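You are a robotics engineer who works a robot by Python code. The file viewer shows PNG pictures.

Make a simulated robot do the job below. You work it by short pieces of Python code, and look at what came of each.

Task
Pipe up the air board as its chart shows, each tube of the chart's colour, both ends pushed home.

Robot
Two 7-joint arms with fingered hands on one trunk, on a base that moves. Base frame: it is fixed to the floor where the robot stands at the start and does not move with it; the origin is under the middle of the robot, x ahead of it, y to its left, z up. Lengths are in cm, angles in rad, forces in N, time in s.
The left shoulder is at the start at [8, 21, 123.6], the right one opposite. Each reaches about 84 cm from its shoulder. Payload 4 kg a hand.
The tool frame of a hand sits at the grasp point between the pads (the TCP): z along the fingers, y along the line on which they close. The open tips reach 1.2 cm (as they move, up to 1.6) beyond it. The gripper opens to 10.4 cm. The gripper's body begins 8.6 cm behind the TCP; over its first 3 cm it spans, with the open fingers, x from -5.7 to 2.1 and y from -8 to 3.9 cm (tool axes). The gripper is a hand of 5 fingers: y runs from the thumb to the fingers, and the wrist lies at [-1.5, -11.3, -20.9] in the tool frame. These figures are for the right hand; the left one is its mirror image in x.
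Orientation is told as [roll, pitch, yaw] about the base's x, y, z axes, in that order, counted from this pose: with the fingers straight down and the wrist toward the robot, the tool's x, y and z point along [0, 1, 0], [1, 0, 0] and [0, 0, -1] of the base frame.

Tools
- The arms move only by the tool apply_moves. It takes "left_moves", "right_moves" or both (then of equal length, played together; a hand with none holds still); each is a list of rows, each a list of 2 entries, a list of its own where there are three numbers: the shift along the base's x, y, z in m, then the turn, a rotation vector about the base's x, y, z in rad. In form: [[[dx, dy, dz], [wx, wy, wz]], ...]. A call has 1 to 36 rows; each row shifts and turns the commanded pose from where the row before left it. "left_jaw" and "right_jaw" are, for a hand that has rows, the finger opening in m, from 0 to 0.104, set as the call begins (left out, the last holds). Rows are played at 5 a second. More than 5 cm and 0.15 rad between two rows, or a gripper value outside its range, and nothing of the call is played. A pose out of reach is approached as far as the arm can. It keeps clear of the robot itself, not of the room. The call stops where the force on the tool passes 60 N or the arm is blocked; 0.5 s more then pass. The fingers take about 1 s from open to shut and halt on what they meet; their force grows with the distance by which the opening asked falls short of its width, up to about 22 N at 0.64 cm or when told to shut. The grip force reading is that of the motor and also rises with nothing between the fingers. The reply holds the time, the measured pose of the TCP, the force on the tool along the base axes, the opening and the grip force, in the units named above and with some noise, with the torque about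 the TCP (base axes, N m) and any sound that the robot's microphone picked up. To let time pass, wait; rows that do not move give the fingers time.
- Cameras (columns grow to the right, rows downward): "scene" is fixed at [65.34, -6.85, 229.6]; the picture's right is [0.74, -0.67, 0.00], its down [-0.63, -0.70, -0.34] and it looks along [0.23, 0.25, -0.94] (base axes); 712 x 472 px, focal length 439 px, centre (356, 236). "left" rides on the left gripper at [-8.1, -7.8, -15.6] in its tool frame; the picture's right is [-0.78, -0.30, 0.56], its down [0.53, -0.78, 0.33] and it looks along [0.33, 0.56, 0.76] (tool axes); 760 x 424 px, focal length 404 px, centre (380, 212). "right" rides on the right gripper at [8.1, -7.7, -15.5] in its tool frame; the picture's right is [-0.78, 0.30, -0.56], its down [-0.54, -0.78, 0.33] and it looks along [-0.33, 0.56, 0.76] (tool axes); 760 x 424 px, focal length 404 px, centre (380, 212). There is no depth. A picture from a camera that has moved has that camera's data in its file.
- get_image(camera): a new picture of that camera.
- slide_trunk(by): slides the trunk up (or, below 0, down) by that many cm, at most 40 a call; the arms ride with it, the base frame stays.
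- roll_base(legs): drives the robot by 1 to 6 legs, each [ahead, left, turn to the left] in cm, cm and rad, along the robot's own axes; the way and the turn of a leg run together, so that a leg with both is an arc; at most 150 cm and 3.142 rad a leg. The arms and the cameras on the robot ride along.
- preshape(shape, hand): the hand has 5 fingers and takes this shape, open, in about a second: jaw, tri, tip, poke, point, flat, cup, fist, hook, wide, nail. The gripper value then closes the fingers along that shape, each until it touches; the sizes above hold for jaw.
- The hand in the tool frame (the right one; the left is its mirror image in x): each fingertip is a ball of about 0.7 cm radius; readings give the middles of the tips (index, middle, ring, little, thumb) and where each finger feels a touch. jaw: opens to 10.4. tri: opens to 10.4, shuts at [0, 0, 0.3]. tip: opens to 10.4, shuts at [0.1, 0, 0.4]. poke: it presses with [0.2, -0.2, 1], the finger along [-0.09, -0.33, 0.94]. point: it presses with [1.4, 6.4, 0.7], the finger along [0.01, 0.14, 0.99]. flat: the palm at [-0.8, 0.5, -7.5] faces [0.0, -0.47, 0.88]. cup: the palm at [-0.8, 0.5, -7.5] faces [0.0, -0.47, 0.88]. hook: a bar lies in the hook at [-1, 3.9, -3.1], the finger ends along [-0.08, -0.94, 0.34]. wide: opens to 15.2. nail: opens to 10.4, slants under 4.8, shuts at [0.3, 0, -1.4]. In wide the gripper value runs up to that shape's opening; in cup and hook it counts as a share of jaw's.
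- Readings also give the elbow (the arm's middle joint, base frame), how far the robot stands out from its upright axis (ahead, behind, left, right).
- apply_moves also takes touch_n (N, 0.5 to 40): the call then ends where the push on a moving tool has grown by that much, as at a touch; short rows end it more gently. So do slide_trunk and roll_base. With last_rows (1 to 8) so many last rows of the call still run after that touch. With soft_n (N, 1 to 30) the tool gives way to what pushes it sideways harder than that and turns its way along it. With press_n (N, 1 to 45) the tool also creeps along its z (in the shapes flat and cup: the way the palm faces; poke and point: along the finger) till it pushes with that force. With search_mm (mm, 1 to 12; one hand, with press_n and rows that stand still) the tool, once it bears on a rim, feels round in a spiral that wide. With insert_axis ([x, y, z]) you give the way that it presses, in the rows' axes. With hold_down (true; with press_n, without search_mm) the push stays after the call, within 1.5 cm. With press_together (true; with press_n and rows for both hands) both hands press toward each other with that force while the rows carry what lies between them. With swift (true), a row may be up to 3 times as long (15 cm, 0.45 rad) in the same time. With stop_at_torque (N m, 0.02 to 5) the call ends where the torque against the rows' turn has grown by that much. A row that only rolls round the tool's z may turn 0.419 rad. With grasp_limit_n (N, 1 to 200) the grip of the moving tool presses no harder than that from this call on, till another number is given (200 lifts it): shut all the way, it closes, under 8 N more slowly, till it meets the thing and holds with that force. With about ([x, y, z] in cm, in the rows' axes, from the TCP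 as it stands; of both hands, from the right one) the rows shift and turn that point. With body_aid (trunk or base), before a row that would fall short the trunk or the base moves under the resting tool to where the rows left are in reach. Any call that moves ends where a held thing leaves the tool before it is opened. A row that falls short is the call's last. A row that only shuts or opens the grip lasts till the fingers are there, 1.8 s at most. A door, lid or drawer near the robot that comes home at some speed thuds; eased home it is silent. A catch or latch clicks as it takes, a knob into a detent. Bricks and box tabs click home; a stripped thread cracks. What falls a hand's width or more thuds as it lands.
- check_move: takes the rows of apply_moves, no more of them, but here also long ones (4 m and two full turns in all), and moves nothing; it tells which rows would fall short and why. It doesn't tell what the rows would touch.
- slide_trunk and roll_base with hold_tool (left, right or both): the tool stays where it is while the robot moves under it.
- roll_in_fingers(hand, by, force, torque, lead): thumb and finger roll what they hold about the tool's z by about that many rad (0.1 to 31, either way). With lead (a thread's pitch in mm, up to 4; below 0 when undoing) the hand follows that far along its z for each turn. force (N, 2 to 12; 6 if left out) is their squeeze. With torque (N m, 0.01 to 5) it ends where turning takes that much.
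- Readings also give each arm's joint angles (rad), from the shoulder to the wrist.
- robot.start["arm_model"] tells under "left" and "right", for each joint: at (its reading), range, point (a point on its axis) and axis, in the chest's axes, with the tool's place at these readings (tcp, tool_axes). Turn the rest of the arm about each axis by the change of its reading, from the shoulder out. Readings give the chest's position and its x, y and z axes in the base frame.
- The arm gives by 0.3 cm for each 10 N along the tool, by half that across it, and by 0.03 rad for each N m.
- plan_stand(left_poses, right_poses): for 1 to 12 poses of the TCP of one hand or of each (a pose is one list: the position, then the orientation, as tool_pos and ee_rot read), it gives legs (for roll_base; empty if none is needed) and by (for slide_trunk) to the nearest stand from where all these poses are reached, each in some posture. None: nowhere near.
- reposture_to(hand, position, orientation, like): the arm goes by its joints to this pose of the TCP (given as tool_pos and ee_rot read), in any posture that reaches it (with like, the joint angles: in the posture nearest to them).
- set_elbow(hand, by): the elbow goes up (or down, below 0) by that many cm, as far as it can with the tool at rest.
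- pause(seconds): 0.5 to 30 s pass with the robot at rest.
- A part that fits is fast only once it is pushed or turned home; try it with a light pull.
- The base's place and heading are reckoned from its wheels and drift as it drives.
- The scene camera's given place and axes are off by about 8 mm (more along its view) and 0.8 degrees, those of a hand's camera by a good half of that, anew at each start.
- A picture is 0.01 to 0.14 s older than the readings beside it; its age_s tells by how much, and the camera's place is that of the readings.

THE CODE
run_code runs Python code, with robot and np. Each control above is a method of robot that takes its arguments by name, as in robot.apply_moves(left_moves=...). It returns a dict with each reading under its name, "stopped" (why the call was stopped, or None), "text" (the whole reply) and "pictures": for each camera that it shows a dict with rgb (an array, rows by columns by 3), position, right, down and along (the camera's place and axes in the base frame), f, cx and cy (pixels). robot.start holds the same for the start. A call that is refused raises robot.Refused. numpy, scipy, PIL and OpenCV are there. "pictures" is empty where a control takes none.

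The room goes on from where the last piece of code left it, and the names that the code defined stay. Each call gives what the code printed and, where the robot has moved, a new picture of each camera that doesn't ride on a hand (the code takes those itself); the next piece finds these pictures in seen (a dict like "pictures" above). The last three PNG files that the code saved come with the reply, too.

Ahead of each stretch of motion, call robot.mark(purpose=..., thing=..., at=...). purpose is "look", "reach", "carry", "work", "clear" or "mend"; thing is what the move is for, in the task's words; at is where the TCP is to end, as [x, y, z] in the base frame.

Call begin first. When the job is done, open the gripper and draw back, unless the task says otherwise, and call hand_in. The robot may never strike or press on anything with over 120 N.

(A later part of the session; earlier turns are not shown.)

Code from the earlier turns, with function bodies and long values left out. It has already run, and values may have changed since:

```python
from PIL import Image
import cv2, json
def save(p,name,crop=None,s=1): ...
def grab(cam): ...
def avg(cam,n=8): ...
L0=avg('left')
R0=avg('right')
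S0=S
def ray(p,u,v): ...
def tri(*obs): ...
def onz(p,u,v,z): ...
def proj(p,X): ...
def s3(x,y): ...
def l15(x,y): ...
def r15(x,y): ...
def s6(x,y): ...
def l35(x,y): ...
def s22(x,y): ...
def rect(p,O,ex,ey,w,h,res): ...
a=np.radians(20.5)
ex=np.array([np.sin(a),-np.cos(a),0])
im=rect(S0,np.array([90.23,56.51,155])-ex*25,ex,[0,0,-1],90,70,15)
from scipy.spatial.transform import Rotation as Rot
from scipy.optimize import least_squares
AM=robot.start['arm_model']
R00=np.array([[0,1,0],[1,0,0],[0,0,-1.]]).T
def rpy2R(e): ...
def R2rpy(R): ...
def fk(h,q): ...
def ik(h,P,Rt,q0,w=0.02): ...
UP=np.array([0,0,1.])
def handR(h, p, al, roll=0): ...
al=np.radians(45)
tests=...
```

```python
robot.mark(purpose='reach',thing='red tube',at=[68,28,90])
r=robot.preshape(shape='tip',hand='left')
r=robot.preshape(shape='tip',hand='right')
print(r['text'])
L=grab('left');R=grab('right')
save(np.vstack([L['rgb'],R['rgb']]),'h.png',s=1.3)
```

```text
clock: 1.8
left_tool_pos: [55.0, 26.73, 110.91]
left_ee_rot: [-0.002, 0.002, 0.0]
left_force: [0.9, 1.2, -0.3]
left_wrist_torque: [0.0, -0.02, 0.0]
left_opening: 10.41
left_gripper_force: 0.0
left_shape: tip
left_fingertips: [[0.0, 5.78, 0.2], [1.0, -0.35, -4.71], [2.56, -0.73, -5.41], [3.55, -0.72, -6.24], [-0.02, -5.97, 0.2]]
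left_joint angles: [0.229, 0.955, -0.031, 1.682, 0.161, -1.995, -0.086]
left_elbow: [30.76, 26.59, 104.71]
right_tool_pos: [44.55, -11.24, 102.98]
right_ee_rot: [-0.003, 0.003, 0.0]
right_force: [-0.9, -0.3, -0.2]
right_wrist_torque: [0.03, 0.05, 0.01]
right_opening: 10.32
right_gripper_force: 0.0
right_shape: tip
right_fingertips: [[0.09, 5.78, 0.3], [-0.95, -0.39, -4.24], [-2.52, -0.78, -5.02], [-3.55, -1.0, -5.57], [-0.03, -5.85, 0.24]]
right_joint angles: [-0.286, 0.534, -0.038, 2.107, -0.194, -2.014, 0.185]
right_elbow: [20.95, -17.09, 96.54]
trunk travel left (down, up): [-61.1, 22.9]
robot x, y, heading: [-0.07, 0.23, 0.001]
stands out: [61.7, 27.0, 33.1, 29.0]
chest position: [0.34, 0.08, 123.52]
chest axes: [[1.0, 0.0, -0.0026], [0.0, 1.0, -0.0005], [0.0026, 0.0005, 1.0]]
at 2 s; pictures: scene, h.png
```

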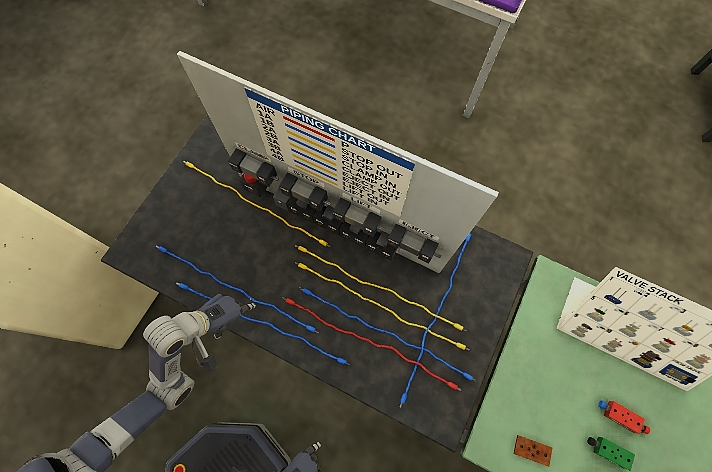

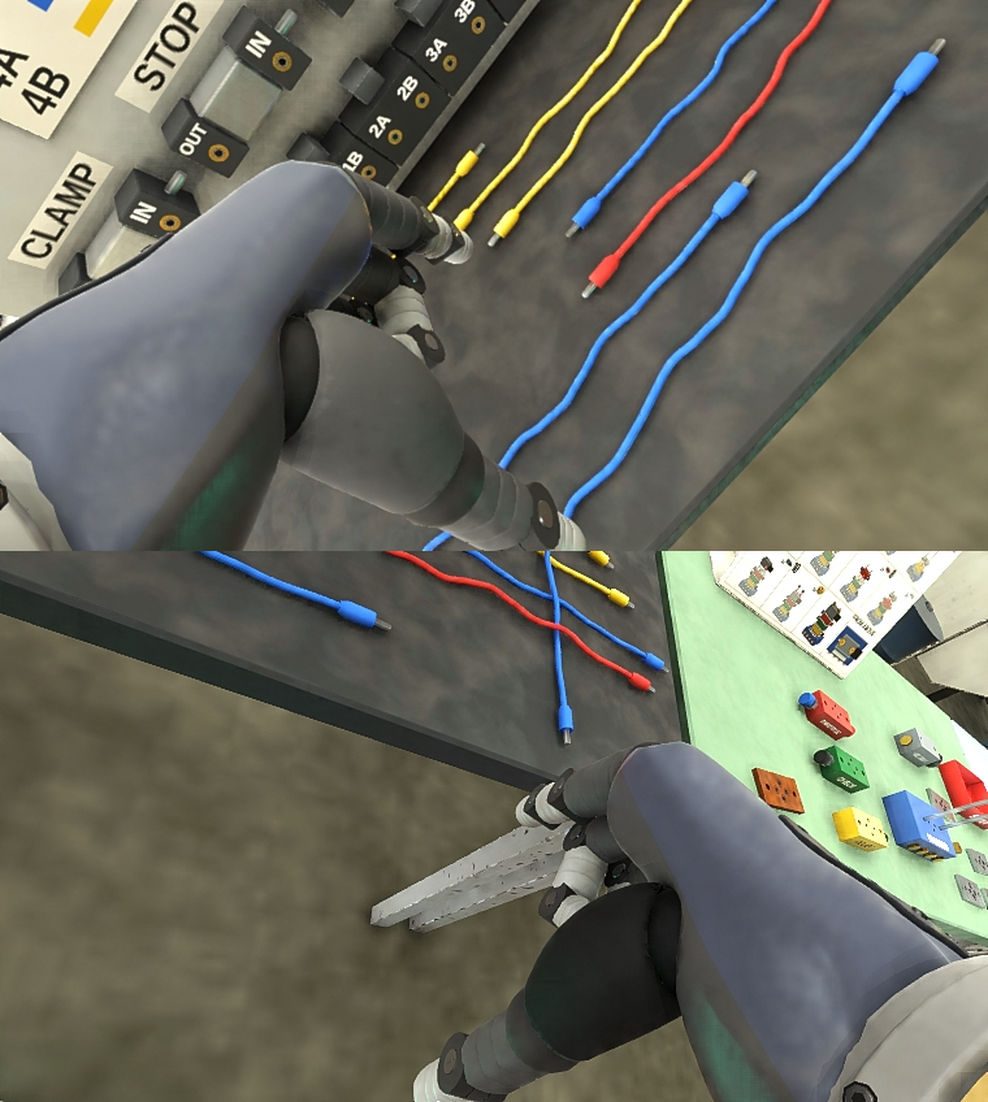

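```python
L1=avg('left',4);R1=avg('right',4);st0=r
robot.mark(purpose='reach',thing='red tube',at=[68,28,90])
r=robot.roll_base(legs=[[31.2,2.5,0.362]])
print(r['text'])
L2=avg('left',4);R2=avg('right',4);st=r
save(L2,'l.png',s=1.8);save(R2,'r.png',s=1.8)
```

```text
clock: 4.7
left_tool_pos: [71.89, 52.55, 110.55]
left_ee_rot: [-0.001, 0.004, 0.363]
left_force: [1.0, -0.1, -0.2]
left_wrist_torque: [0.01, 0.0, -0.01]
left_opening: 10.41
left_gripper_force: 0.0
left_shape: tip
left_fingertips: [[0.0, 5.78, 0.2], [1.0, -0.35, -4.71], [2.56, -0.73, -5.41], [3.55, -0.72, -6.24], [-0.02, -5.97, 0.2]]
left_joint angles: [0.227, 0.955, -0.033, 1.682, 0.161, -1.993, -0.084]
left_elbow: [49.02, 43.59, 104.6]
right_tool_pos: [75.63, 13.21, 102.91]
right_ee_rot: [-0.002, 0.003, 0.363]
right_force: [0.2, 0.4, 0.5]
right_wrist_torque: [-0.03, -0.01, -0.01]
right_opening: 10.42
right_gripper_force: 0.2
right_shape: tip
right_fingertips: [[-0.04, 5.76, 0.19], [-0.88, -0.35, -4.62], [-2.6, -0.73, -5.45], [-3.72, -0.89, -6.16], [-0.02, -6.08, 0.25]]
right_joint angles: [-0.284, 0.534, -0.038, 2.107, -0.194, -2.014, 0.185]
right_elbow: [55.65, -0.54, 96.76]
trunk travel left (down, up): [-61.1, 22.9]
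robot x, y, heading: [29.95, 8.3, 0.367]
stands out: [61.8, 27.0, 33.1, 28.9]
chest position: [30.35, 8.04, 123.56]
chest axes: [[0.935, 0.3545, -0.0034], [-0.3545, 0.935, -0.0007], [0.003, 0.0019, 1.0]]
at 5 s; pictures: scene, l.png, r.png
```

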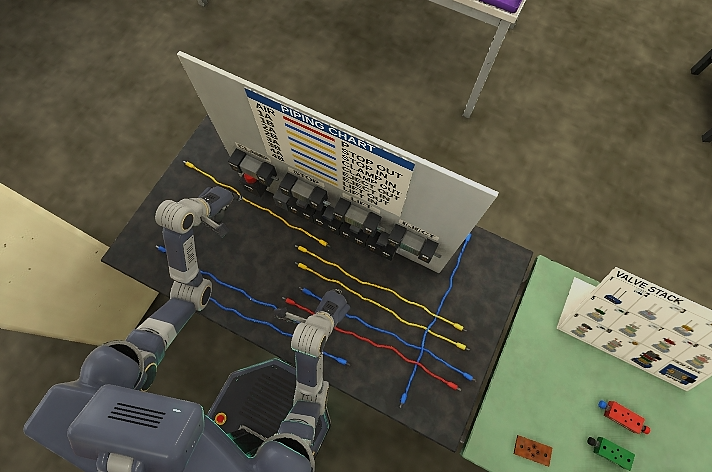

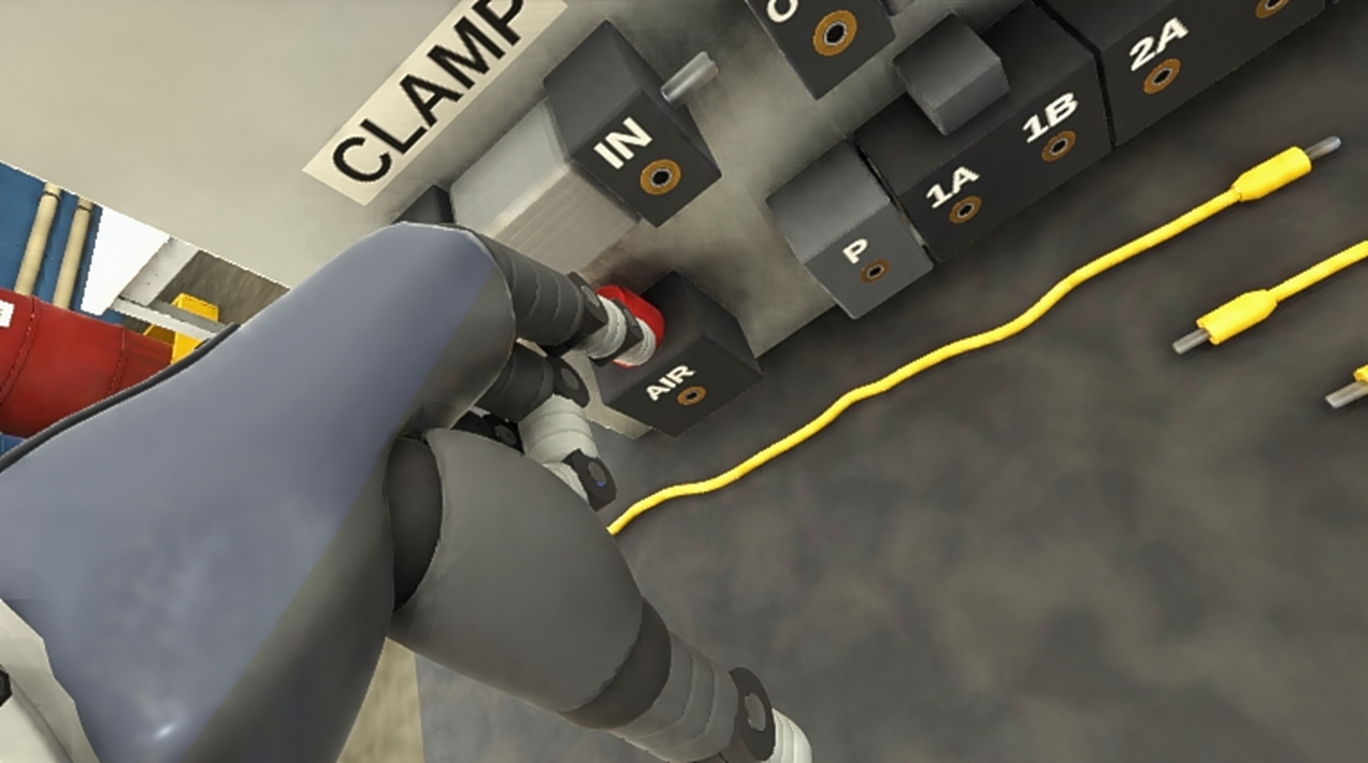

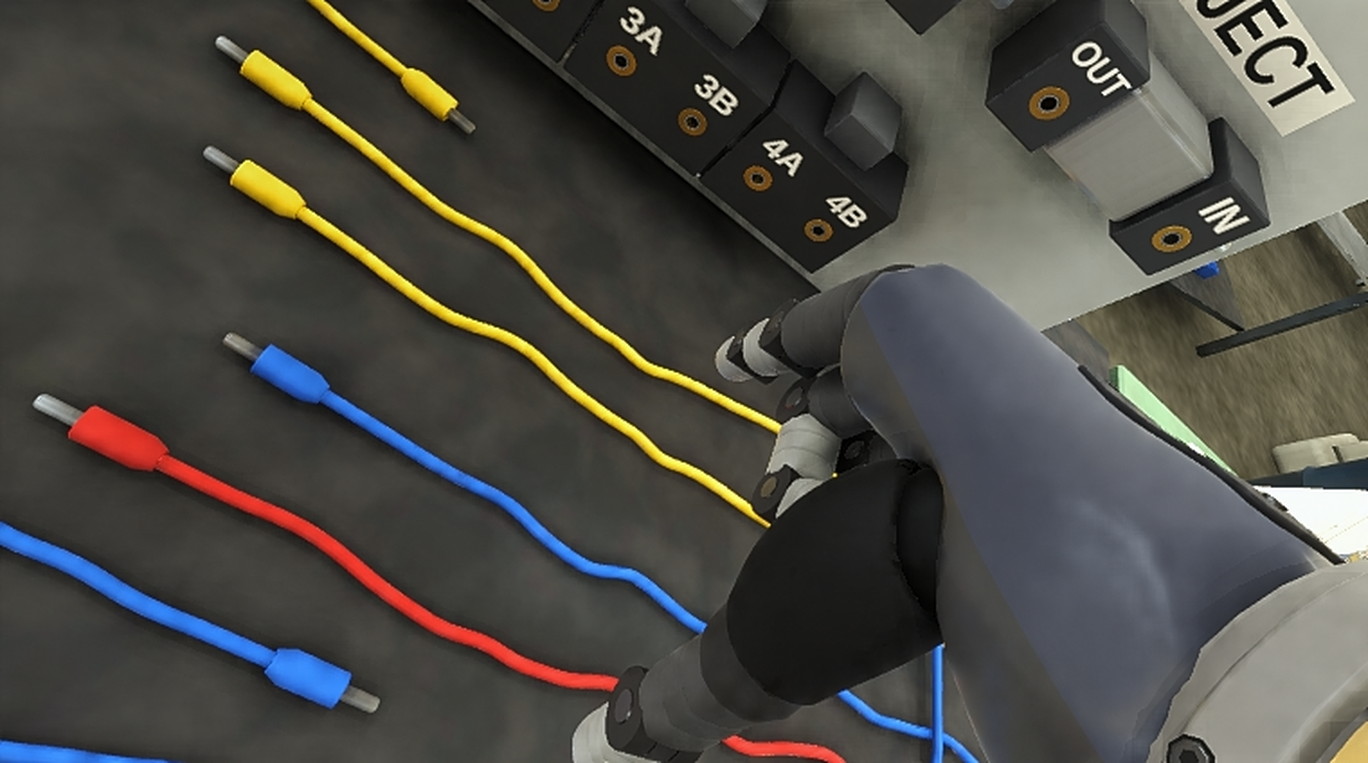

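```python
from scipy import ndimage as ndi
def avg(cam,n=4):
    ps=[grab(cam) for i in range(n)]
    p=dict(ps[-1]); p['rgb']=np.clip(np.mean([q['rgb'].astype(float) for q in ps],0)+.5,0,255).astype(np.uint8)
    for k in ('position','right','down','along'): p[k]=np.mean([q[k] for q in ps],0)
    p['cam']=cam
    return p
ps=[robot.get_image(camera='left') for i in range(6)]
print(ps[0].keys())
print(np.array([q['pictures']['left']['position'] for q in ps]), np.array([q['pictures']['left']['along'] for q in ps]).std(0)*1000)
def rings(p):
    im=p['rgb'].astype(float);R_,G,B=im[...,0],im[...,1],im[...,2]
    hsv=cv2.cvtColor(p['rgb'],cv2.COLOR_RGB2HSV).astype(float)
    m=(hsv[...,0]>=10)&(hsv[...,0]<=24)&(hsv[...,1]>110)&(hsv[...,2]>50)
    lab,n=ndi.label(m,np.ones((3,3)));out=[]
    for i,sl in enumerate(ndi.find_objects(lab)):
        mm=lab[sl]==i+1;h,w=mm.shape
        if min(h,w)<6 or max(h,w)>80: continue
        f=ndi.binary_fill_holes(mm)
        if f.sum()-mm.sum()<3: continue
        ys,xs=np.nonzero(f);c=np.array([xs.mean()+sl[1].start,ys.mean()+sl[0].start])
        C=np.cov(np.array([xs,ys]));ev,V=np.linalg.eigh(C);A=V@np.diag(2*np.sqrt(ev))
        sig=R_-B;pts=[]
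        for t in np.linspace(0,2*np.pi,48,endpoint=False):
            d=A@[np.cos(t),np.sin(t)];s=np.linspace(.7,1.45,40);P=c[None]+s[:,None]*d
            v=ndi.map_coordinates(sig,[P[:,1],P[:,0]],order=1);k0=int(np.argmax(v[:14]));hi=v[k0];lo=v[-6:].mean();th=(hi+lo)/2
            k=k0+np.argmax(v[k0:]<th)
            if k<=k0: continue
            fr=(v[k-1]-th)/(v[k-1]-v[k]);pts.append(P[k-1]+fr*(P[k]-P[k-1]))
        if len(pts)<30: continue
        e=cv2.fitEllipse(np.array(pts,np.float32))
        out.append((e[0][0]+.5,e[0][1]+.5,e[1][0],e[1][1]))
    return np.array(out)
L2=avg('left',6);R2=avg('right',6)
for n,p in dict(L0=L0,L2=L2,R2=R2).items(): print(n);print(rings(p))
```

```text
dict_keys(['stopped', 'text', 'taken', 'pictures'])
[[ 67.62  42.27 126.43]
 [ 67.62  42.27 126.43]
 [ 67.62  42.27 126.43]
 [ 67.62  42.27 126.43]
 [ 67.62  42.27 126.43]
 [ 67.62  42.27 126.43]] [0. 0. 0.]
L0
[[367.88  19.76  11.25  13.75]
 [216.97  48.04  14.77  15.61]
 [346.07  49.02  11.38  13.19]
 [324.81  77.81  11.45  12.71]
 [303.92 105.82  11.41  12.63]
 [168.11 118.4   13.88  15.82]
 [130.79 172.08  12.92  16.3 ]]
L2
[[463.85  18.29  20.38  28.29]
 [645.47  42.27  12.28  25.04]
 [588.21  81.12  11.84  22.35]
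 [366.91  98.35  18.45  23.3 ]
 [536.22 116.48  11.67  20.01]
 [485.9  150.63  10.58  17.84]
 [109.41 170.34  10.35  27.83]
 [384.27 219.8   10.06  16.06]]
R2
[[345.21  33.9   14.56  18.28]
 [582.85  57.4   17.61  22.75]
 [384.7   67.81  14.05  16.76]
 [421.06  99.16  13.22  15.99]
 [454.72 128.08  12.3   15.59]
 [650.98 132.7   14.13  22.  ]]
at 5 s; pictures: none, as the robot has not moved
```

```python
def l18(x,y): return (L2,x/1.8,y/1.8)
def r18(x,y): return (R2,x/1.8,y/1.8)
for n,o in dict(y0tip=[l18(1338,142),r18(472,130)],y0front=[l18(1306,156),r18(452,112)],y0rear=[l18(1236,191),r18(403,73)],
  y1tip=[l18(1176,349),r18(218,41)],y1front=[l18(1204,334),r18(246,60)],y1rear=[l18(1278,294),r18(309,104)],y2tip=[l18(1329,402),r18(206,152)]).items(): print(n,*tri(*o))
a=Image.fromarray(R2['rgb']).crop((10,205,110,275)).resize((1000,700),Image.BICUBIC)
b=Image.fromarray(L2['rgb']).crop((330,60,400,130)).resize((700,700),Image.BICUBIC)
save(np.hstack([np.array(a),np.array(b)]),'c.png',s=.8)
```

```text
y0tip [91.92 31.28 86.23] [0.037728489762837464, 0.03772848976285365]
y0front [91.62 32.57 86.27] [0.07211568387870164, 0.07211568387870963]
y0rear [90.9  35.54 86.06] [0.1247621346068751, 0.12476213460688644]
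y1tip [83.56 39.85 85.79] [0.09416556983386672, 0.09416556983383338]
y1front [84.   38.57 85.88] [0.0986701146519175, 0.09867011465192743]
y1rear [84.94 35.43 86.3 ] [0.02716068339683757, 0.02716068339686406]
y2tip [79.55 35.05 85.98] [0.08175574382372443, 0.08175574382372389]
at 5 s; pictures: c.png
```

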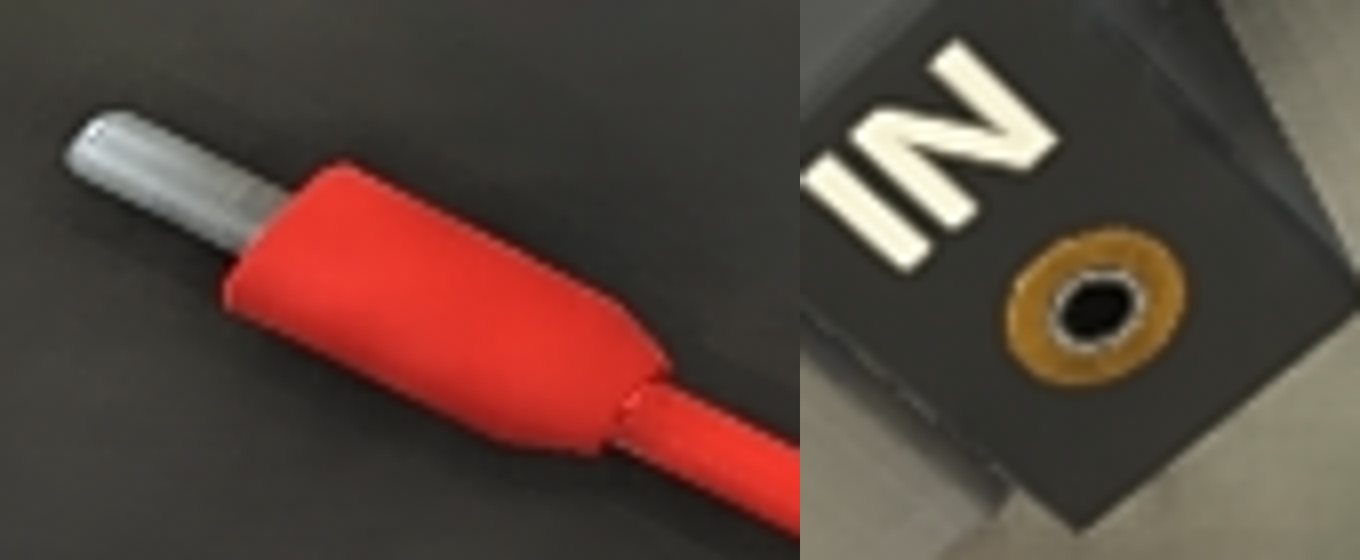

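```python
from scipy.spatial import ConvexHull
PL=dict(rb=.72,Lb=2.4,Lt=.8,rt=.42,rs=.29,Ls=1.4)
def projN(p,X):
    d=np.atleast_2d(X)-p['position'];z=d@p['along']
    return np.c_[p['cx']+p['f']*(d@p['right'])/z,p['cy']+p['f']*(d@p['down'])/z]
def circ(c,d,r,n=36):
    a=np.cross(d,[0.1,0.13,1.]);a/=np.linalg.norm(a);b=np.cross(d,a);t=np.linspace(0,2*np.pi,n,endpoint=False)
    return c+r*(np.outer(np.cos(t),a)+np.outer(np.sin(t),b))
# plug pose: F = centre of the body's front face, d = direction of the stem
def hull(p,F,d,pl=None,stem=False):
    pl=pl or PL
    X=np.vstack([circ(F,d,pl['rs']),circ(F+d*pl['Ls'],d,pl['rs'])]) if stem else np.vstack([circ(F,d,pl['rb']),circ(F-d*pl['Lb'],d,pl['rb']),circ(F-d*(pl['Lb']+pl['Lt']),d,pl['rt'])])
    q=projN(p,X);H=ConvexHull(q);return q[H.vertices],H.equations
def chroma(p,col):
    key='ch_'+col
    if key not in p:
        im=p['rgb'].astype(np.float32);R_,G,B=im[...,0],im[...,1],im[...,2]
        p[key]={'r':R_-np.maximum(G,B),'y':np.minimum(R_,G)-B,'b':B-R_}[col]
    return p[key]
def edges(p,col,F,d,rng=3.,n=60):
    V,E=hull(p,F,d);V=np.vstack([V,V[:1]]);seg=np.linalg.norm(np.diff(V,axis=0),axis=1);cs=np.r_[0,np.cumsum(seg)]
    sig=chroma(p,col);out=[]
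    for t in np.linspace(0,cs[-1],n,endpoint=False):
        i=np.searchsorted(cs,t,side='right')-1;e=(V[i+1]-V[i])/seg[i];q=V[i]+e*(t-cs[i]);nn=np.array([e[1],-e[0]])
        if nn@(q-V.mean(0))<0: nn=-nn
        s=np.arange(-rng-1.5,rng+1.51,.25);P=q+np.outer(s,nn)-.5
        if P.min()<0 or P[:,0].max()>sig.shape[1]-1 or P[:,1].max()>sig.shape[0]-1: continue
        v=ndi.map_coordinates(sig,[P[:,1],P[:,0]],order=1);g=v[:-12]-v[12:];k=int(np.argmax(g))
        if g[k]<35 or v[k+12]>.4*v[k]: continue
        th=(v[k]+v[k+12])/2;j=k+np.argmax(v[k:]<th);fr=(v[j-1]-th)/(v[j-1]-v[j]);out.append(P[j-1]+fr*(P[j]-P[j-1])+.5)
    return np.array(out).reshape(-1,2)
def sdist(p,F,d,Q,pl=None):
    V,E=hull(p,F,d,pl);return (Q@E[:,:2].T+E[:,2]).max(1)
def dirv(yaw,pit=0): return np.array([np.cos(yaw)*np.cos(pit),np.sin(yaw)*np.cos(pit),np.sin(pit)])
def fit_flat(ps,col,F,yaw,z=None,rngs=(6,4,2,2)):
    x=np.r_[F[:2],yaw,F[2]]
    for rng in rngs:
        Q=[edges(p,col,np.r_[x[:2],x[3]],dirv(x[2]),rng) for p in ps]
        def f(y): return np.r_[np.concatenate([sdist(p,np.r_[y[:2],y[3]],dirv(y[2]),q) for p,q in zip(ps,Q)]),(y[3]-(z if z else F[2]))*(1000 if z else .1),(y[:3]-x[:3])*.1]
        r=least_squares(f,x,loss='soft_l1',f_scale=.4,diff_step=None,x_scale=[1,1,.3,1]);x=r.x
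    return np.r_[x[:2],x[3]],x[2],Q,float(np.median(np.abs(r.fun)))
def seedplug(p,a,b,z):   # a: pixel of body front, b: pixel of body rear
    A=onz(p,*a,z);B=onz(p,*b,z);return A,np.arctan2(A[1]-B[1],A[0]-B[0])
sd={'y0R':(R2,(452,112),(403,73)),'y1L':(R2,(246,60),(309,104)),'y2L':(R2,(237,171),(303,211)),'b2L':(R2,(258,358),(327,393)),'rL':(R2,(78,421),(165,460)),'b1R':(R2,(342,692),(270,661))}
fits={}
for k,(p,a,b) in sd.items():
    F,yaw=seedplug(p,np.array(a)/1.8,np.array(b)/1.8,86.05);fits[k]=fit_flat([p],k[0],F,yaw,86.05);print(k,fits[k][0],np.degrees(fits[k][1]),len(fits[k][2][0]),fits[k][3])
def f(y):
    pl=dict(PL,rb=y[0],Lb=y[1],Lt=y[2],rt=y[3])
    return np.concatenate([sdist(R2,np.r_[y[4+3*i:6+3*i],86.05],dirv(y[6+3*i]),fits[k][2][0],pl) for i,k in enumerate(fits)])
r=least_squares(f,np.r_[.72,2.4,.8,.42,np.concatenate([np.r_[v[0][:2],v[1]] for v in fits.values()])],loss='soft_l1',f_scale=.3);print(r.x[:4],np.median(np.abs(r.fun)))
```

```text
y0R [91.58 32.79 86.05] -77.26459001108678 55 0.80386620466561
y1L [84.17 38.31 86.05] 107.57125801260032 56 0.8177839702697973
y2L [80.23 33.67 86.05] 110.9559000113024 56 0.8174790974550614
b2L [75.63 26.18 86.05] 110.38841703150753 55 0.7546786902846208
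rL [69.49 27.27 86.05] 112.92850503563399 54 0.7702812376720658
b1R [69.77 13.77 86.05] -67.44683862751721 53 0.7855396658766836
[0.66 2.2  1.62 0.  ] 0.13550854973775017
at 5 s; pictures: none, as the robot has not moved
```

```python
PL.update(rb=.66,Lb=2.2,Lt=.8,rt=.36,rs=.27,Ls=1.4)
def prep(p,cam,stand):
    p['cam']=cam;p['stand']=stand;p['nom']=(np.array(p['position'],float),np.array([p['right'],p['down'],p['along']]).T.copy());p['obs']={}
    U,_,Vt=np.linalg.svd(p['nom'][1]);p['nom']=(p['nom'][0],U@Vt);return p
for p,c,s in((L0,'left',0),(R0,'right',0),(L2,'left',1),(R2,'right',1),(S0,'scene',1)): prep(p,c,s)
def addr(p,names):
    for n,q in zip(names,rings(p)):
        if n: p['obs'][n]=(q[0],q[1],.2)
addr(L0,['3B','STOP_IN','3A','2B','2A','STOP_OUT','CLAMP_IN'])
addr(L2,['STOP_OUT','2A','1B','CLAMP_IN','1A','P',None,'AIR'])
addr(R2,['3A','EJECT_OUT','3B','4A','4B','EJECT_IN'])
def addp(p,k,a,b,sc,z=86.05,sg=.3):
    F,yaw=seedplug(p,np.array(a)/sc,np.array(b)/sc,z);F,yaw,Q,e=fit_flat([p],k[0],F,yaw,z,rngs=(4,3,2,2))
    c=proj(p,F-1.2*dirv(yaw));p['obs'][k]=(c[0],c[1],sg);print(k,F,'%.1f'%np.degrees(yaw),len(Q[0]),'%.2f'%e)
for k,(p,a,b) in sd.items(): addp(p,k,a,b,1.8)
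addp(L2,'y0R',(1306,156),(1236,191),1.8);addp(L2,'y1L',(1204,334),(1278,294),1.8)
for k,a,b in [('y0R',(546,179),(527,203)),('y2L',(577,271),(597,241)),('b2L',(667,259),(692,228)),('rL',(687,326),(713,295)),('b1R',(855,215),(827,251)),('b0R',(1073,66),(1037,109))]: addp(L0,k,a,b,1.5)
for k,a,b in [('b0R',(430,81),(391,65)),('bxN',(653,204),(650,177)),('rR',(747,156),(726,144)),('b2R',(763,134),(743,121)),('y2R',(722,59),(703,46))]: addp(R0,k,a,b,1.5)
# scene: blob centres
def blob(p,col,uv,rad=5):
    c=np.array(uv,float);sig=np.clip(chroma(p,col),0,None);sig=ndi.grey_opening(sig,footprint=np.array([[0,1,0],[1,1,1],[0,1,0]]))
    ys,xs=np.mgrid[:sig.shape[0],:sig.shape[1]]+.5
    for i in range(5):
        w=np.clip(sig-70,0,None)*((xs-c[0])**2+(ys-c[1])**2<rad**2);c=np.array([(w*xs).sum(),(w*ys).sum()])/w.sum()
    return c
sp=dict(y0L=(118,374),y0R=(519,607),y1L=(456,627),y1R=(925,860),y2L=(456,679),y2R=(933,917),b2L=(468,756),b2R=(953,1010),rL=(420,785),rR=(909,1038),b1L=(35,628),b1R=(484,866),b0L=(99,739),b0R=(575,962),bxN=(760,1079))
for k,q in sp.items():
    c=blob(S0,k[0],s3(*q)[1:]);S0['obs'][k]=(c[0],c[1],.5)
```

```text
y0R [91.67 32.78 86.05] -72.9 56 0.17
y1L [84.12 38.33 86.05] 110.3 56 0.15
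y2L [80.23 33.68 86.05] 110.5 56 0.08
b2L [75.65 26.18 86.05] 108.9 56 0.06
rL [69.52 27.29 86.05] 110.5 55 0.16
b1R [69.73 13.74 86.05] -69.8 54 0.11
y0R [91.76 32.69 86.05] -73.7 56 0.55
y1L [83.95 38.36 86.05] 110.5 55 0.61
y0R [92.54 33.4  86.05] -71.2 55 0.28
y2L [80.77 34.45 86.05] 109.8 55 0.49
b2L [76.06 26.64 86.05] 109.7 55 0.30
rL [69.71 27.84 86.05] 110.4 55 0.43
b1R [69.99 13.76 86.05] -69.4 56 0.53
b0R [70.7  -0.86 86.05] -67.7 56 0.63
b0R [70.79 -0.86 86.05] -66.3 55 0.23
bxN [ 75.63 -20.96  86.05] -158.5 53 0.20
rR [ 90.99 -29.69  86.05] -71.8 56 0.21
b2R [ 96.51 -31.2   86.05] -72.1 55 0.27
y2R [102.01 -23.43  86.05] -67.0 56 0.70
at 5 s; pictures: none, as the robot has not moved
```

```python
LOW=['AIR','P','1A','1B','2A','2B','3A','3B','4A','4B'];UPP=['CLAMP_OUT','CLAMP_IN','STOP_OUT','STOP_IN','LIFT_OUT','LIFT_IN','EJECT_OUT','EJECT_IN']
CAL={'left':np.zeros(6),'right':np.zeros(6),'scene':np.zeros(6)};DR={0:np.zeros(3),1:np.zeros(3)};PIV={0:np.array([0,0,0.]),1:np.array([30,8.3,0])}
def applycal(p,cal=None,dr=None,e=None):
    cal=(cal or CAL)[p['cam']];o,Rm=p['nom']
    o=o+Rm@cal[:3];Rm=Rm@Rot.from_rotvec(cal[3:]).as_matrix()
    if p['cam']!='scene':
        d=(dr or DR)[p['stand']];Rz=Rot.from_rotvec([0,0,d[2]]).as_matrix();c=PIV[p['stand']];o=Rz@(o-c)+c+[d[0],d[1],0];Rm=Rz@Rm
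    if e is not None: o=o+e[:3];Rm=Rot.from_rotvec(e[3:]).as_matrix()@Rm
    p['position']=o;p['right'],p['down'],p['along']=Rm.T
    return p
BP=dict(th=np.radians(20.7),ul=99.5,uu=99.5,zl=93,zu=106,vl=12.7,dl=4.7,vu=32,du=18,wu=10.4,vair=28,uair=99.5,vp=17.5,zt=86.05)
def portpos(n,B=None):
    B=B or BP;U=dirv(B['th']);V=dirv(B['th']+np.pi/2)
    if n=='AIR': u,v,z=B['uair'],B['vair'],B['zl']
    elif n=='P': u,v,z=B['ul'],B['vp'],B['zl']
    elif n in LOW: u,v,z=B['ul'],B['vl']-B['dl']*(LOW.index(n)-2),B['zl']
    else: i=UPP.index(n);u,v,z=B['uu'],B['vu']-B['du']*(i//2)-B['wu']*(i%2),B['zu']
    return U*u+V*v+UP*z
PP={}
def ba(imgs,ref=1,show=True):
    global BP
    bk=list(BP);cams=['left','right','scene'];sts=[s for s in DR if s!=ref]
    pk=sorted({k for p in imgs for k in p['obs'] if k not in LOW+UPP})
    for k in pk:
        if k not in PP:
            p=[p for p in imgs if k in p['obs']][0];PP[k]=onz(p,*p['obs'][k][:2],BP['zt'])
    x0=np.r_[[BP[k] for k in bk],np.concatenate([CAL[c] for c in cams]),np.concatenate([DR[s] for s in sts]),np.concatenate([PP[k][:2] for k in pk]),np.zeros(6*len(imgs))]
    def un(x):
        i=len(bk);B=dict(zip(bk,x[:i]));C={c:x[i+6*j:i+6*j+6] for j,c in enumerate(cams)};i+=18
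        D={s:x[i+3*j:i+3*j+3] for j,s in enumerate(sts)};D[ref]=np.zeros(3);i+=3*len(sts)
        P={k:np.r_[x[i+2*j:i+2*j+2],B['zt']] for j,k in enumerate(pk)};i+=2*len(pk)
        return B,C,D,P,x[i:].reshape(-1,6)
    def f(x,det=False):
        B,C,D,P,E=un(x);res=[];P=dict(P,**{n:portpos(n,B) for n in LOW+UPP})
        for p,e in zip(imgs,E):
            applycal(p,C,D,e);O=np.array(list(p['obs'].values()));d=projN(p,np.array([P[k] for k in p['obs']]))-O[:,:2]
            if det: print(p['cam'],p['stand'],len(O),'rms %.2f max %.2f'%(np.sqrt((d**2).mean()),np.abs(d).max()),e[:3],e[3:]*1000)
            res+=[(d/O[:,2:]).ravel(),e[:3]/.05,e[3:]/.001]
        for c in cams: res+=[C[c][:3]/(1. if c=='scene' else .35),C[c][3:]/(.012 if c=='scene' else .007)]
        for s in sts: res+=[D[s]/[1,1,.015]]
        res.append((x[:len(bk)]-x0[:len(bk)])/20)
        return np.concatenate(res)
    r=least_squares(f,x0,loss='soft_l1',f_scale=2,x_scale='jac');B,C,D,P,E=un(r.x);BP=B;CAL.update(C);DR.update(D);PP.update(P);f(r.x,show)
    sdv=np.sqrt(np.diag(np.linalg.pinv(r.jac.T@r.jac)))
    if show:
        print({k:'%.3f+-%.3f'%(BP[k],s) for k,s in zip(bk,sdv)})
        for j,c in enumerate(cams): print(c,CAL[c][:3],np.degrees(CAL[c][3:]),'sd',sdv[len(bk)+6*j:len(bk)+6*j+3])
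        print(DR)
IM=[L0,R0,L2,R2,S0];ba(IM)
def T(X): return np.array([X@dirv(BP['th']),X@dirv(BP['th']+np.pi/2),X[2]])
def W(X): return X[0]*dirv(BP['th'])+X[1]*dirv(BP['th']+np.pi/2)+X[2]*UP
print({k:T(v) for k,v in PP.items()})
```

```text
left 0 13 rms 0.17 max 0.42 [ 0.02 -0.03  0.  ] [-0.01 -0.34 -0.16]
right 0 5 rms 0.07 max 0.17 [-0.02  0.02 -0.01] [0.2  0.37 0.5 ]
left 1 9 rms 0.03 max 0.06 [-0.03  0.01 -0.02] [0.   0.37 0.14]
right 1 12 rms 0.09 max 0.22 [ 0.03 -0.01  0.02] [-0.12 -0.25 -0.41]
scene 1 15 rms 0.39 max 0.91 [ 0. -0.  0.] [-0.07 -0.01 -0.05]
{'th': '0.359+-0.005', 'ul': '100.348+-0.444', 'uu': '100.368+-0.448', 'zl': '93.756+-0.522', 'zu': '107.303+-0.438', 'vl': '12.560+-0.485', 'dl': '4.819+-0.045', 'vu': '31.723+-0.539', 'du': '18.072+-0.171', 'wu': '10.035+-0.095', 'vair': '29.741+-0.535', 'uair': '100.340+-0.445', 'vp': '17.683+-0.495', 'zt': '86.548+-0.571'}
left [0.49 0.01 0.54] [-0.08 -0.25  0.25] sd [0.33 0.27 0.39]
right [ 0.08 -0.25 -0.9 ] [-0.24 -0.37 -0.38] sd [0.27 0.31 0.41]
scene [ 0.8   0.38 -0.24] [-0.37  0.63  0.2 ] sd [0.96 0.87 0.92]
{0: array([-0.24, -0.39,  0.  ]), 1: array([0., 0., 0.])}
{'b0L': array([62.51, 34.28, 86.55]), 'b0R': array([ 65.27, -23.64,  86.55]), 'b1L': array([69.94, 47.94, 86.55]), 'b1R': array([ 69.62, -10.12,  86.55]), 'b2L': array([79.53, -2.83, 86.55]), 'b2R': array([ 78.87, -60.61,  86.55]), 'bxN': array([ 64.17, -45.32,  86.55]), 'rL': array([74.17,  0.38, 86.55]), 'rR': array([ 74.27, -57.39,  86.55]), 'y0L': array([101.16,  57.86,  86.55]), 'y0R': array([96.94,  0.18, 86.55]), 'y1L': array([91.72,  5.64, 86.55]), 'y1R': array([ 91.75, -52.02,  86.55]), 'y2L': array([86.48,  2.66, 86.55]), 'y2R': array([ 86.43, -55.17,  86.55])}
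at 5 s; pictures: none, as the robot has not moved
```

```python
ST={'r':st}
def upd(r): ST['r']=r;return r
def pose(h,r=None):
    r=r or ST['r'];return np.array(r[h+'_tool_pos'],float),rpy2R(r[h+'_ee_rot'])
def path_rows(p0,R0,wps,n=None,vmax=4.2,wmax=.13):
    # smooth path through waypoints [(P,R),..]; returns dense samples and their cost
    Ps=[p0]+[np.array(w[0],float) for w in wps];Rs=[R0]+[w[1] for w in wps]
    dp=[];dw=[]
    for i in range(len(wps)):
        a=Ps[i+1]-Ps[i];b=Rot.from_matrix(Rs[i+1]@Rs[i].T).as_rotvec();c=max(np.linalg.norm(a)/vmax,np.linalg.norm(b)/wmax,.05);m=max(1,int(np.ceil(c*10)))
        for k in range(1,m+1): dp.append((Ps[i]+a*k/m,Rot.from_rotvec(b*k/m).as_matrix()@Rs[i]));dw.append(c/m)
    return [(p0,R0)]+dp,np.r_[0,np.cumsum(dw)]
def sample(D,cs,n):
    w=np.ones(n)
    if n>=5: w[0]=w[-1]=.4;w[1]=w[-2]=.8
    ts=np.cumsum(w)/w.sum()*cs[-1];out=[]
    for t in ts:
        i=min(np.searchsorted(cs,t,side='right')-1,len(cs)-2);f=(t-cs[i])/(cs[i+1]-cs[i])
        out.append((D[i][0]+(D[i+1][0]-D[i][0])*f,Rot.from_rotvec(Rot.from_matrix(D[i+1][1]@D[i][1].T).as_rotvec()*f).as_matrix()@D[i][1]))
    return out
def mkrows(left=None,right=None,vmax=4.2,wmax=.13,nmin=1):
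    pl={h:path_rows(*pose(h),w,vmax=vmax,wmax=wmax) for h,w in (('left',left),('right',right)) if w}
    c=max(v[1][-1] for v in pl.values());n=max(nmin,int(np.ceil(c+(1.6 if c>3 else 0))));rows={}
    for h,(D,cs) in pl.items():
        S_=[D[0]]+sample(D,cs,n)
        rows[h+'_moves']=[[((b[0]-a[0])/100).tolist(),Rot.from_matrix(b[1]@a[1].T).as_rotvec().tolist()] for a,b in zip(S_,S_[1:])]
    return rows
def brief(r):
    print('t',r['clock'],'stopped:',r['stopped'])
    for h in ('left','right'):
        print(' ',h,T(np.array(r[h+'_tool_pos'])),'F',T(np.array(r[h+'_force'])),'open',r[h+'_opening'],'grip',r[h+'_gripper_force'],'elb',T(np.array(r[h+'_elbow'])),'q',np.array(r[h+'_joint angles']))
    known=('clock','left_tool','right_tool','left_ee','right_ee','left_force:','right_force:','left_wrist','right_wrist','left_open','right_open','left_grip','right_grip','left_shape','right_shape','left_fingertips','right_fingertips','left_joint','right_joint','left_elbow','right_elbow','trunk travel','robot x','stands out','chest')
    for l in r['text'].split('\n'):
        if not l.startswith(known): print('  >',l)
def go(left=None,right=None,vmax=4.2,wmax=.13,nmin=1,still=0,quiet=False,**kw):
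    rows=mkrows(left,right,vmax,wmax,nmin)
    for k in rows: rows[k]+=[[[0,0,0],[0,0,0]]]*still
    r=upd(robot.apply_moves(**rows,**kw))
    if not quiet: brief(r)
    return r
def chk(left=None,right=None,**kw):
    rows=mkrows(left,right,**kw);r=robot.check_move(**rows);print(len(list(rows.values())[0]),'rows:',r['text'][:900])
Uv=lambda:dirv(BP['th']);Vv=lambda:dirv(BP['th']+np.pi/2)
AL=np.radians(46)
gl=(PP['rL']+UP*5.5,handR('left',Vv(),AL));gr=(PP['rR']+UP*5.5,handR('right',-Vv(),AL))
chk([gl],[gr])
```

```text
13 rows: every row is in reach
left fingertips at the last pose, as now bent (base frame): [[74.6, 28.4, 92.1], [69.8, 23.5, 96.2], [69.3, 23.9, 97.9], [69.1, 24.1, 99.2], [63.5, 24.3, 92.1]]
right fingertips at the last pose, as now bent (base frame): [[95.0, -25.8, 92.0], [88.2, -25.3, 96.1], [88.1, -25.9, 97.8], [88.1, -26.4, 99.1], [84.0, -30.0, 92.0]]
at 5 s; pictures: scene
```

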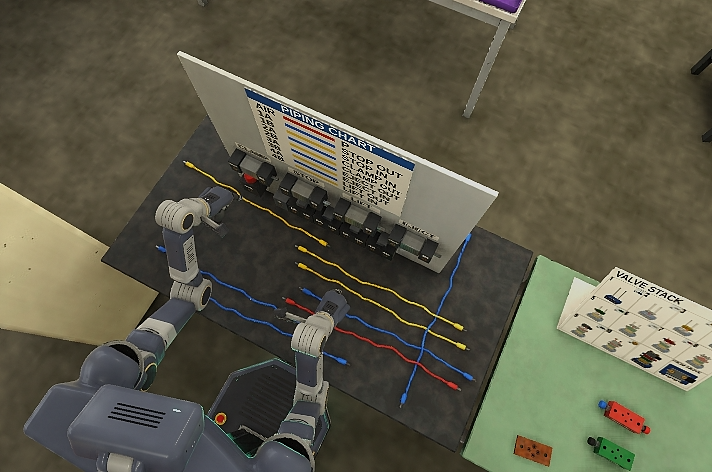

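```python
robot.mark(purpose='reach',thing='red tube',at=PP['rL'].tolist())
r=go([gl],[gr],left_jaw=.032,right_jaw=.032)
print(r['left_fingertips'],r['right_fingertips'])
STAND=[1]
def shot(cam,n=4): return applycal(prep(avg(cam,n),cam,STAND[0]))
L3=shot('left');R3=shot('right')
def over(p,plugs=(),ports=True,pts=(),s=1.5,crop=None):
    x0,y0,x1,y1=crop or (0,0,p['rgb'].shape[1],p['rgb'].shape[0])
    im=np.array(Image.fromarray(p['rgb']).crop((x0,y0,x1,y1)).resize((int((x1-x0)*s),int((y1-y0)*s)),Image.BICUBIC))
    tf=lambda q:((np.array(q)-[x0,y0])*s-.5)
    for F,d in plugs:
        for stem in (False,True):
            V,_=hull(p,F,d,stem=stem);cv2.polylines(im,[(tf(V)*16).astype(np.int32)],True,(0,255,0),1,cv2.LINE_AA,4)
    for X in list(pts)+([portpos(n) for n in LOW+UPP] if ports else []):
        if (X-p['position'])@p['along']>3:
            q=tf(proj(p,X))
            if np.abs(q).max()<5000: cv2.drawMarker(im,tuple(int(round(v)) for v in q),(255,0,255),cv2.MARKER_CROSS,7,1)
    return im
save(np.vstack([over(L3,[(PP['rL']+1.2*Vv(),Vv())],pts=[pose('left')[0]]),over(R3,[(PP['rR']-1.2*Vv(),-Vv())],pts=[pose('right')[0]])]),'h.png')
```

```text
t 8.4 stopped: None
  left [74.08  0.26 92.22] F [0.48 0.14 0.2 ] open 3.08 grip 0.1 elb [51.54 12.24 96.78] q [-0.51  0.54 -0.61  1.44 -0.75 -2.01  0.44]
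  right [ 74.09 -57.48  92.14] F [-0.88  0.22 -1.3 ] open 3.47 grip 0.1 elb [ 42.6  -25.79  93.44] q [ 0.47  0.21  0.25  1.8  -0.08 -1.02 -1.01]
  > left joints allow a turn about the tool's z of: [1.047, -1.222]
  > right joints allow a turn about the tool's z of: [3.491, -2.443]
[[-0.02, 2.33, 0.4], [1.0, -0.35, -4.71], [2.56, -0.73, -5.41], [3.55, -0.72, -6.24], [-0.07, -2.44, 0.32]] [[0.16, 2.37, 0.47], [-0.88, -0.35, -4.62], [-2.6, -0.73, -5.45], [-3.56, -0.76, -6.25], [-0.01, -2.43, 0.24]]
at 8 s; pictures: scene, h.png
```

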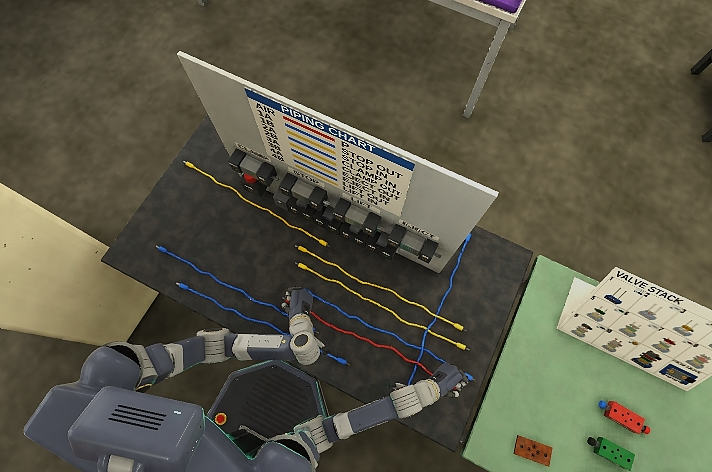

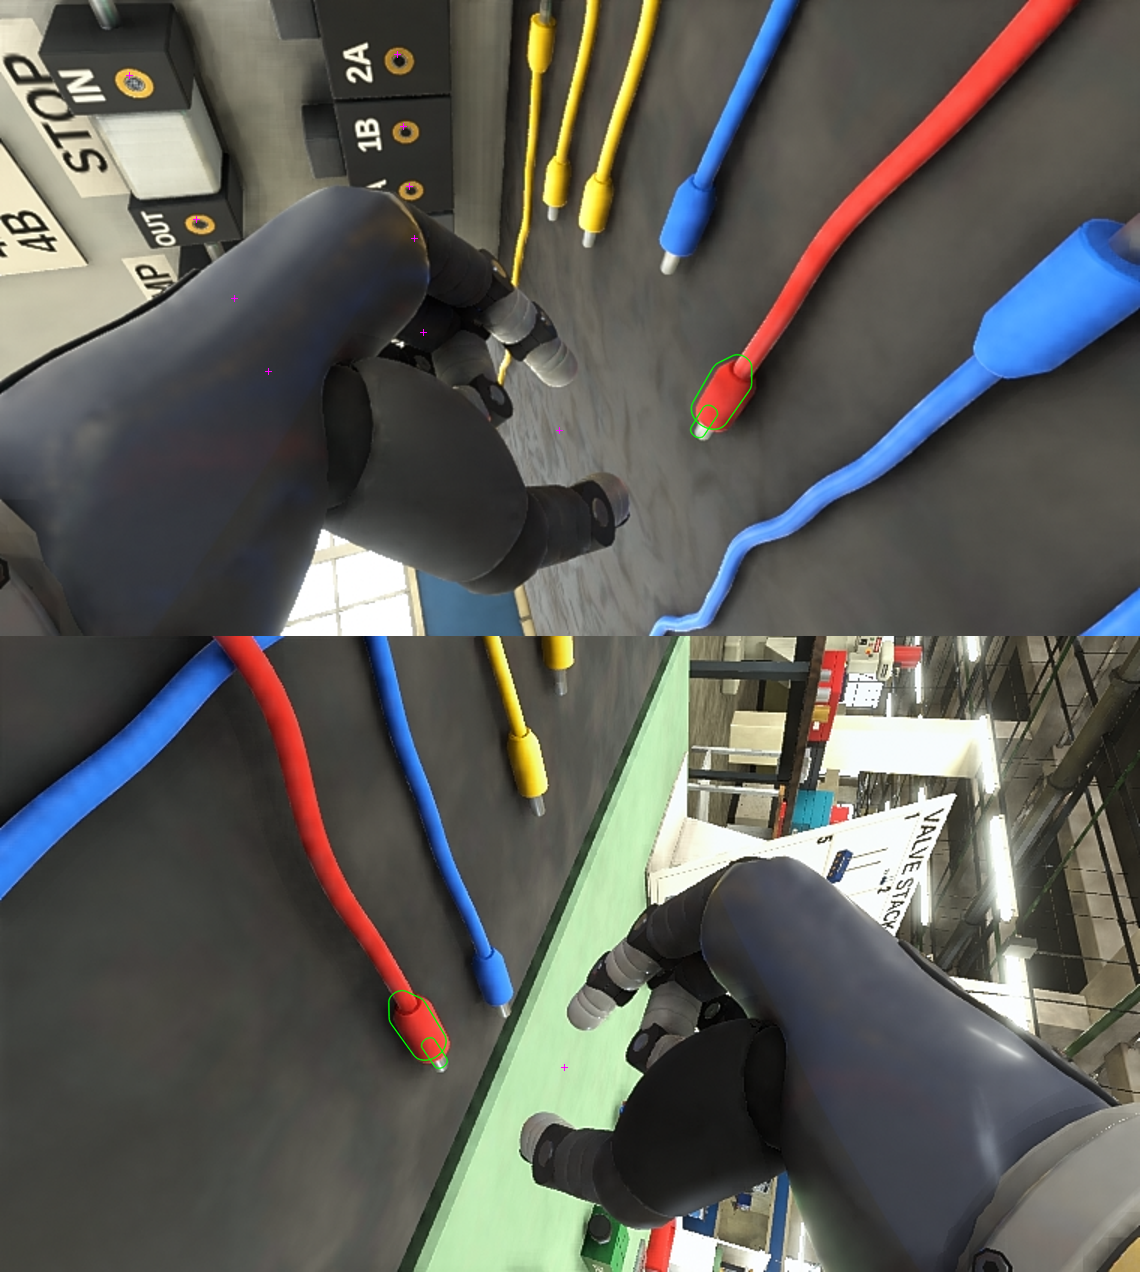

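```python
YAW={k:BP['th']+(np.pi/2 if k[-1]=='L' else -np.pi/2 if k[-1]=='R' else np.pi) for k in PP}
def auto_rings(p,tol=12):
    Q=rings(p)
    for n in LOW+UPP:
        X=portpos(n)
        if len(Q)==0 or (X-p['position'])@p['along']<5: continue
        d=np.linalg.norm(Q[:,:2]-proj(p,X),axis=1);i=d.argmin()
        exp=p['f']*1.4/((X-p['position'])@p['along'])
        if d[i]<tol and .7<Q[i,3]/exp<1.6 and Q[i,2]/Q[i,3]>.4: p['obs'][n]=(Q[i,0],Q[i,1],.25)
    print(p['cam'],'rings',[k for k in p['obs'] if k in LOW+UPP])
def auto_plugs(p,keys,rngs=(7,5,3,2,2)):
    for k in keys:
        F,yaw,Q,e=fit_flat([p],k[0],PP[k]+1.2*dirv(YAW[k]),YAW[k],BP['zt'],rngs=rngs)
        c=proj(p,F-1.2*dirv(yaw));print(k,T(F-1.2*dirv(yaw)),'yaw %.1f'%np.degrees(yaw-BP['th']),len(Q[0]),'%.2f'%e)
        if len(Q[0])>35 and e<1: p['obs'][k]=(c[0],c[1],.4)
auto_rings(L3);auto_plugs(L3,['rL','b2L','y2L','y1L','y0R']);auto_plugs(R3,['rR','b2R','y2R'])
IM+=[L3,R3];ba(IM)
print({k:T(v) for k,v in PP.items()})
```

```text
left rings ['1A', '1B', '2A', 'STOP_OUT', 'STOP_IN']
rL [73.98  0.22 86.55] yaw 89.7 53 0.26
b2L [79.22 -2.85 86.55] yaw 88.2 52 0.20
y2L [86.08  2.61 86.55] yaw 87.9 41 0.21
y1L [91.26  5.6  86.55] yaw 87.3 37 0.16
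y0R [96.44  0.24 86.55] yaw -95.8 47 0.22
rR [ 74.39 -57.73  86.55] yaw -93.9 56 0.29
b2R [ 79.1  -60.97  86.55] yaw -94.8 54 0.23
y2R [ 86.91 -55.48  86.55] yaw -89.4 33 0.20
left 0 13 rms 0.19 max 0.48 [ 0.03 -0.02 -0.01] [ 0.09 -0.04 -0.03]
right 0 5 rms 0.07 max 0.16 [-0.03  0.02 -0.02] [0.27 0.7  0.43]
left 1 9 rms 0.05 max 0.13 [-0.02  0.03 -0.03] [-0.06  0.08  0.82]
right 1 12 rms 0.10 max 0.21 [0.02 0.01 0.03] [ 0.01 -0.48 -0.31]
scene 1 15 rms 0.39 max 0.99 [ 0. -0.  0.] [-0.06 -0.01 -0.05]
left 1 10 rms 0.11 max 0.38 [-0.01 -0.03  0.02] [-0.14  0.56 -0.68]
right 1 2 rms 0.04 max 0.05 [ 0.01 -0.    0.01] [-0.09 -0.11 -0.01]
{'th': '0.355+-0.002', 'ul': '100.312+-0.324', 'uu': '100.338+-0.321', 'zl': '93.967+-0.096', 'zu': '107.495+-0.117', 'vl': '13.184+-0.246', 'dl': '4.817+-0.015', 'vu': '32.341+-0.228', 'du': '18.061+-0.058', 'wu': '10.022+-0.034', 'vair': '30.356+-0.238', 'uair': '100.326+-0.324', 'vp': '18.307+-0.241', 'zt': '86.700+-0.090'}
left [0.08 0.17 0.53] [ 0.14 -0.16  0.46] sd [0.13 0.25 0.24]
right [-0.09 -0.47 -1.15] [-0.32 -0.34 -0.29] sd [0.2  0.26 0.21]
scene [ 0.78  0.39 -0.23] [-0.31  0.52  0.31] sd [0.93 0.86 0.53]
{0: array([-0.37, -0.53,  0.01]), 1: array([0., 0., 0.])}
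{'b0L': array([62.44, 34.86, 86.7 ]), 'b0R': array([ 65.28, -23.07,  86.7 ]), 'b1L': array([69.85, 48.55, 86.7 ]), 'b1R': array([69.63, -9.53, 86.7 ]), 'b2L': array([79.53, -2.23, 86.7 ]), 'b2R': array([ 78.99, -59.93,  86.7 ]), 'bxN': array([ 64.26, -44.73,  86.7 ]), 'rL': array([74.17,  0.97, 86.7 ]), 'rR': array([ 74.37, -56.74,  86.7 ]), 'y0L': array([101.05,  58.56,  86.7 ]), 'y0R': array([96.94,  0.79, 86.7 ]), 'y1L': array([91.72,  6.27, 86.7 ]), 'y1R': array([ 91.82, -51.34,  86.7 ]), 'y2L': array([86.48,  3.27, 86.7 ]), 'y2R': array([ 86.52, -54.48,  86.7 ])}
at 8 s; pictures: none, as the robot has not moved
```

```python
PIN=np.array([0,0,.35])
def gpose(h,F,d,al=None,s=1.55,dz=0,roll=0):
    Rm=handR(h,d,AL if al is None else al,roll);return (F-d*s+UP*dz-Rm@PIN,Rm)
def meas(p,k,rngs=(5,3,2,2)):
    F,yaw,Q,e=fit_flat([p],k[0],PP[k]+1.2*dirv(YAW[k]),YAW[k],BP['zt'],rngs=rngs);print(k,T(F-1.2*dirv(yaw)),'yaw %.1f'%np.degrees(yaw-BP['th']),len(Q[0]),'%.2f'%e);return F,dirv(yaw)
FL,dL=meas(L3,'rL');FR,dR=meas(R3,'rR')
robot.mark(purpose='reach',thing='red tube',at=(FL-1.55*dL).tolist())
r=go([gpose('left',FL,dL,dz=.7)],[gpose('right',FR,dR,dz=.7)],nmin=4)
L4=shot('left',2);R4=shot('right',2)
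def tips(h,r=None):
    r=r or ST['r'];P,Rm=pose(h,r);t=np.array(r[h+'_fingertips']);return [P+Rm@t[0],P+Rm@t[4]]
def balls(im,p,pts,s,crop):
    for X in pts:
        q=(proj(p,X)-crop[:2])*s-.5;rad=.7*p['f']/((X-p['position'])@p['along'])*s
        cv2.circle(im,tuple((q*16).astype(int).tolist()),int(rad*16),(255,255,0),1,cv2.LINE_AA,4)
    return im
cr=(290,190,470,390)
save(np.hstack([balls(over(L4,[(FL,dL)],0,s=3.5,crop=cr),L4,tips('left'),3.5,cr),balls(over(R4,[(FR,dR)],0,s=3.5,crop=cr),R4,tips('right'),3.5,cr)]),'h.png')
```

```text
rL [74.18  0.97 86.7 ] yaw 90.3 51 0.12
rR [ 74.37 -56.72  86.7 ] yaw -92.9 56 0.21
t 9.6 stopped: None
  left [74.1   0.46 87.71] F [ 0.35  0.94 -0.1 ] open 3.08 grip 0.2 elb [50.04 12.94 96.49] q [-0.52  0.49 -0.6   1.34 -0.73 -1.92  0.55]
  right [ 74.28 -55.98  87.8 ] F [-1.02  0.7  -0.2 ] open 3.47 grip 0.1 elb [ 40.73 -24.2   93.39] q [ 0.41  0.12  0.23  1.72 -0.2  -0.87 -0.84]
  > left joints allow a turn about the tool's z of: [2.618, -1.047]
  > right joints allow a turn about the tool's z of: [3.142, -2.793]
at 10 s; pictures: scene, h.png
```

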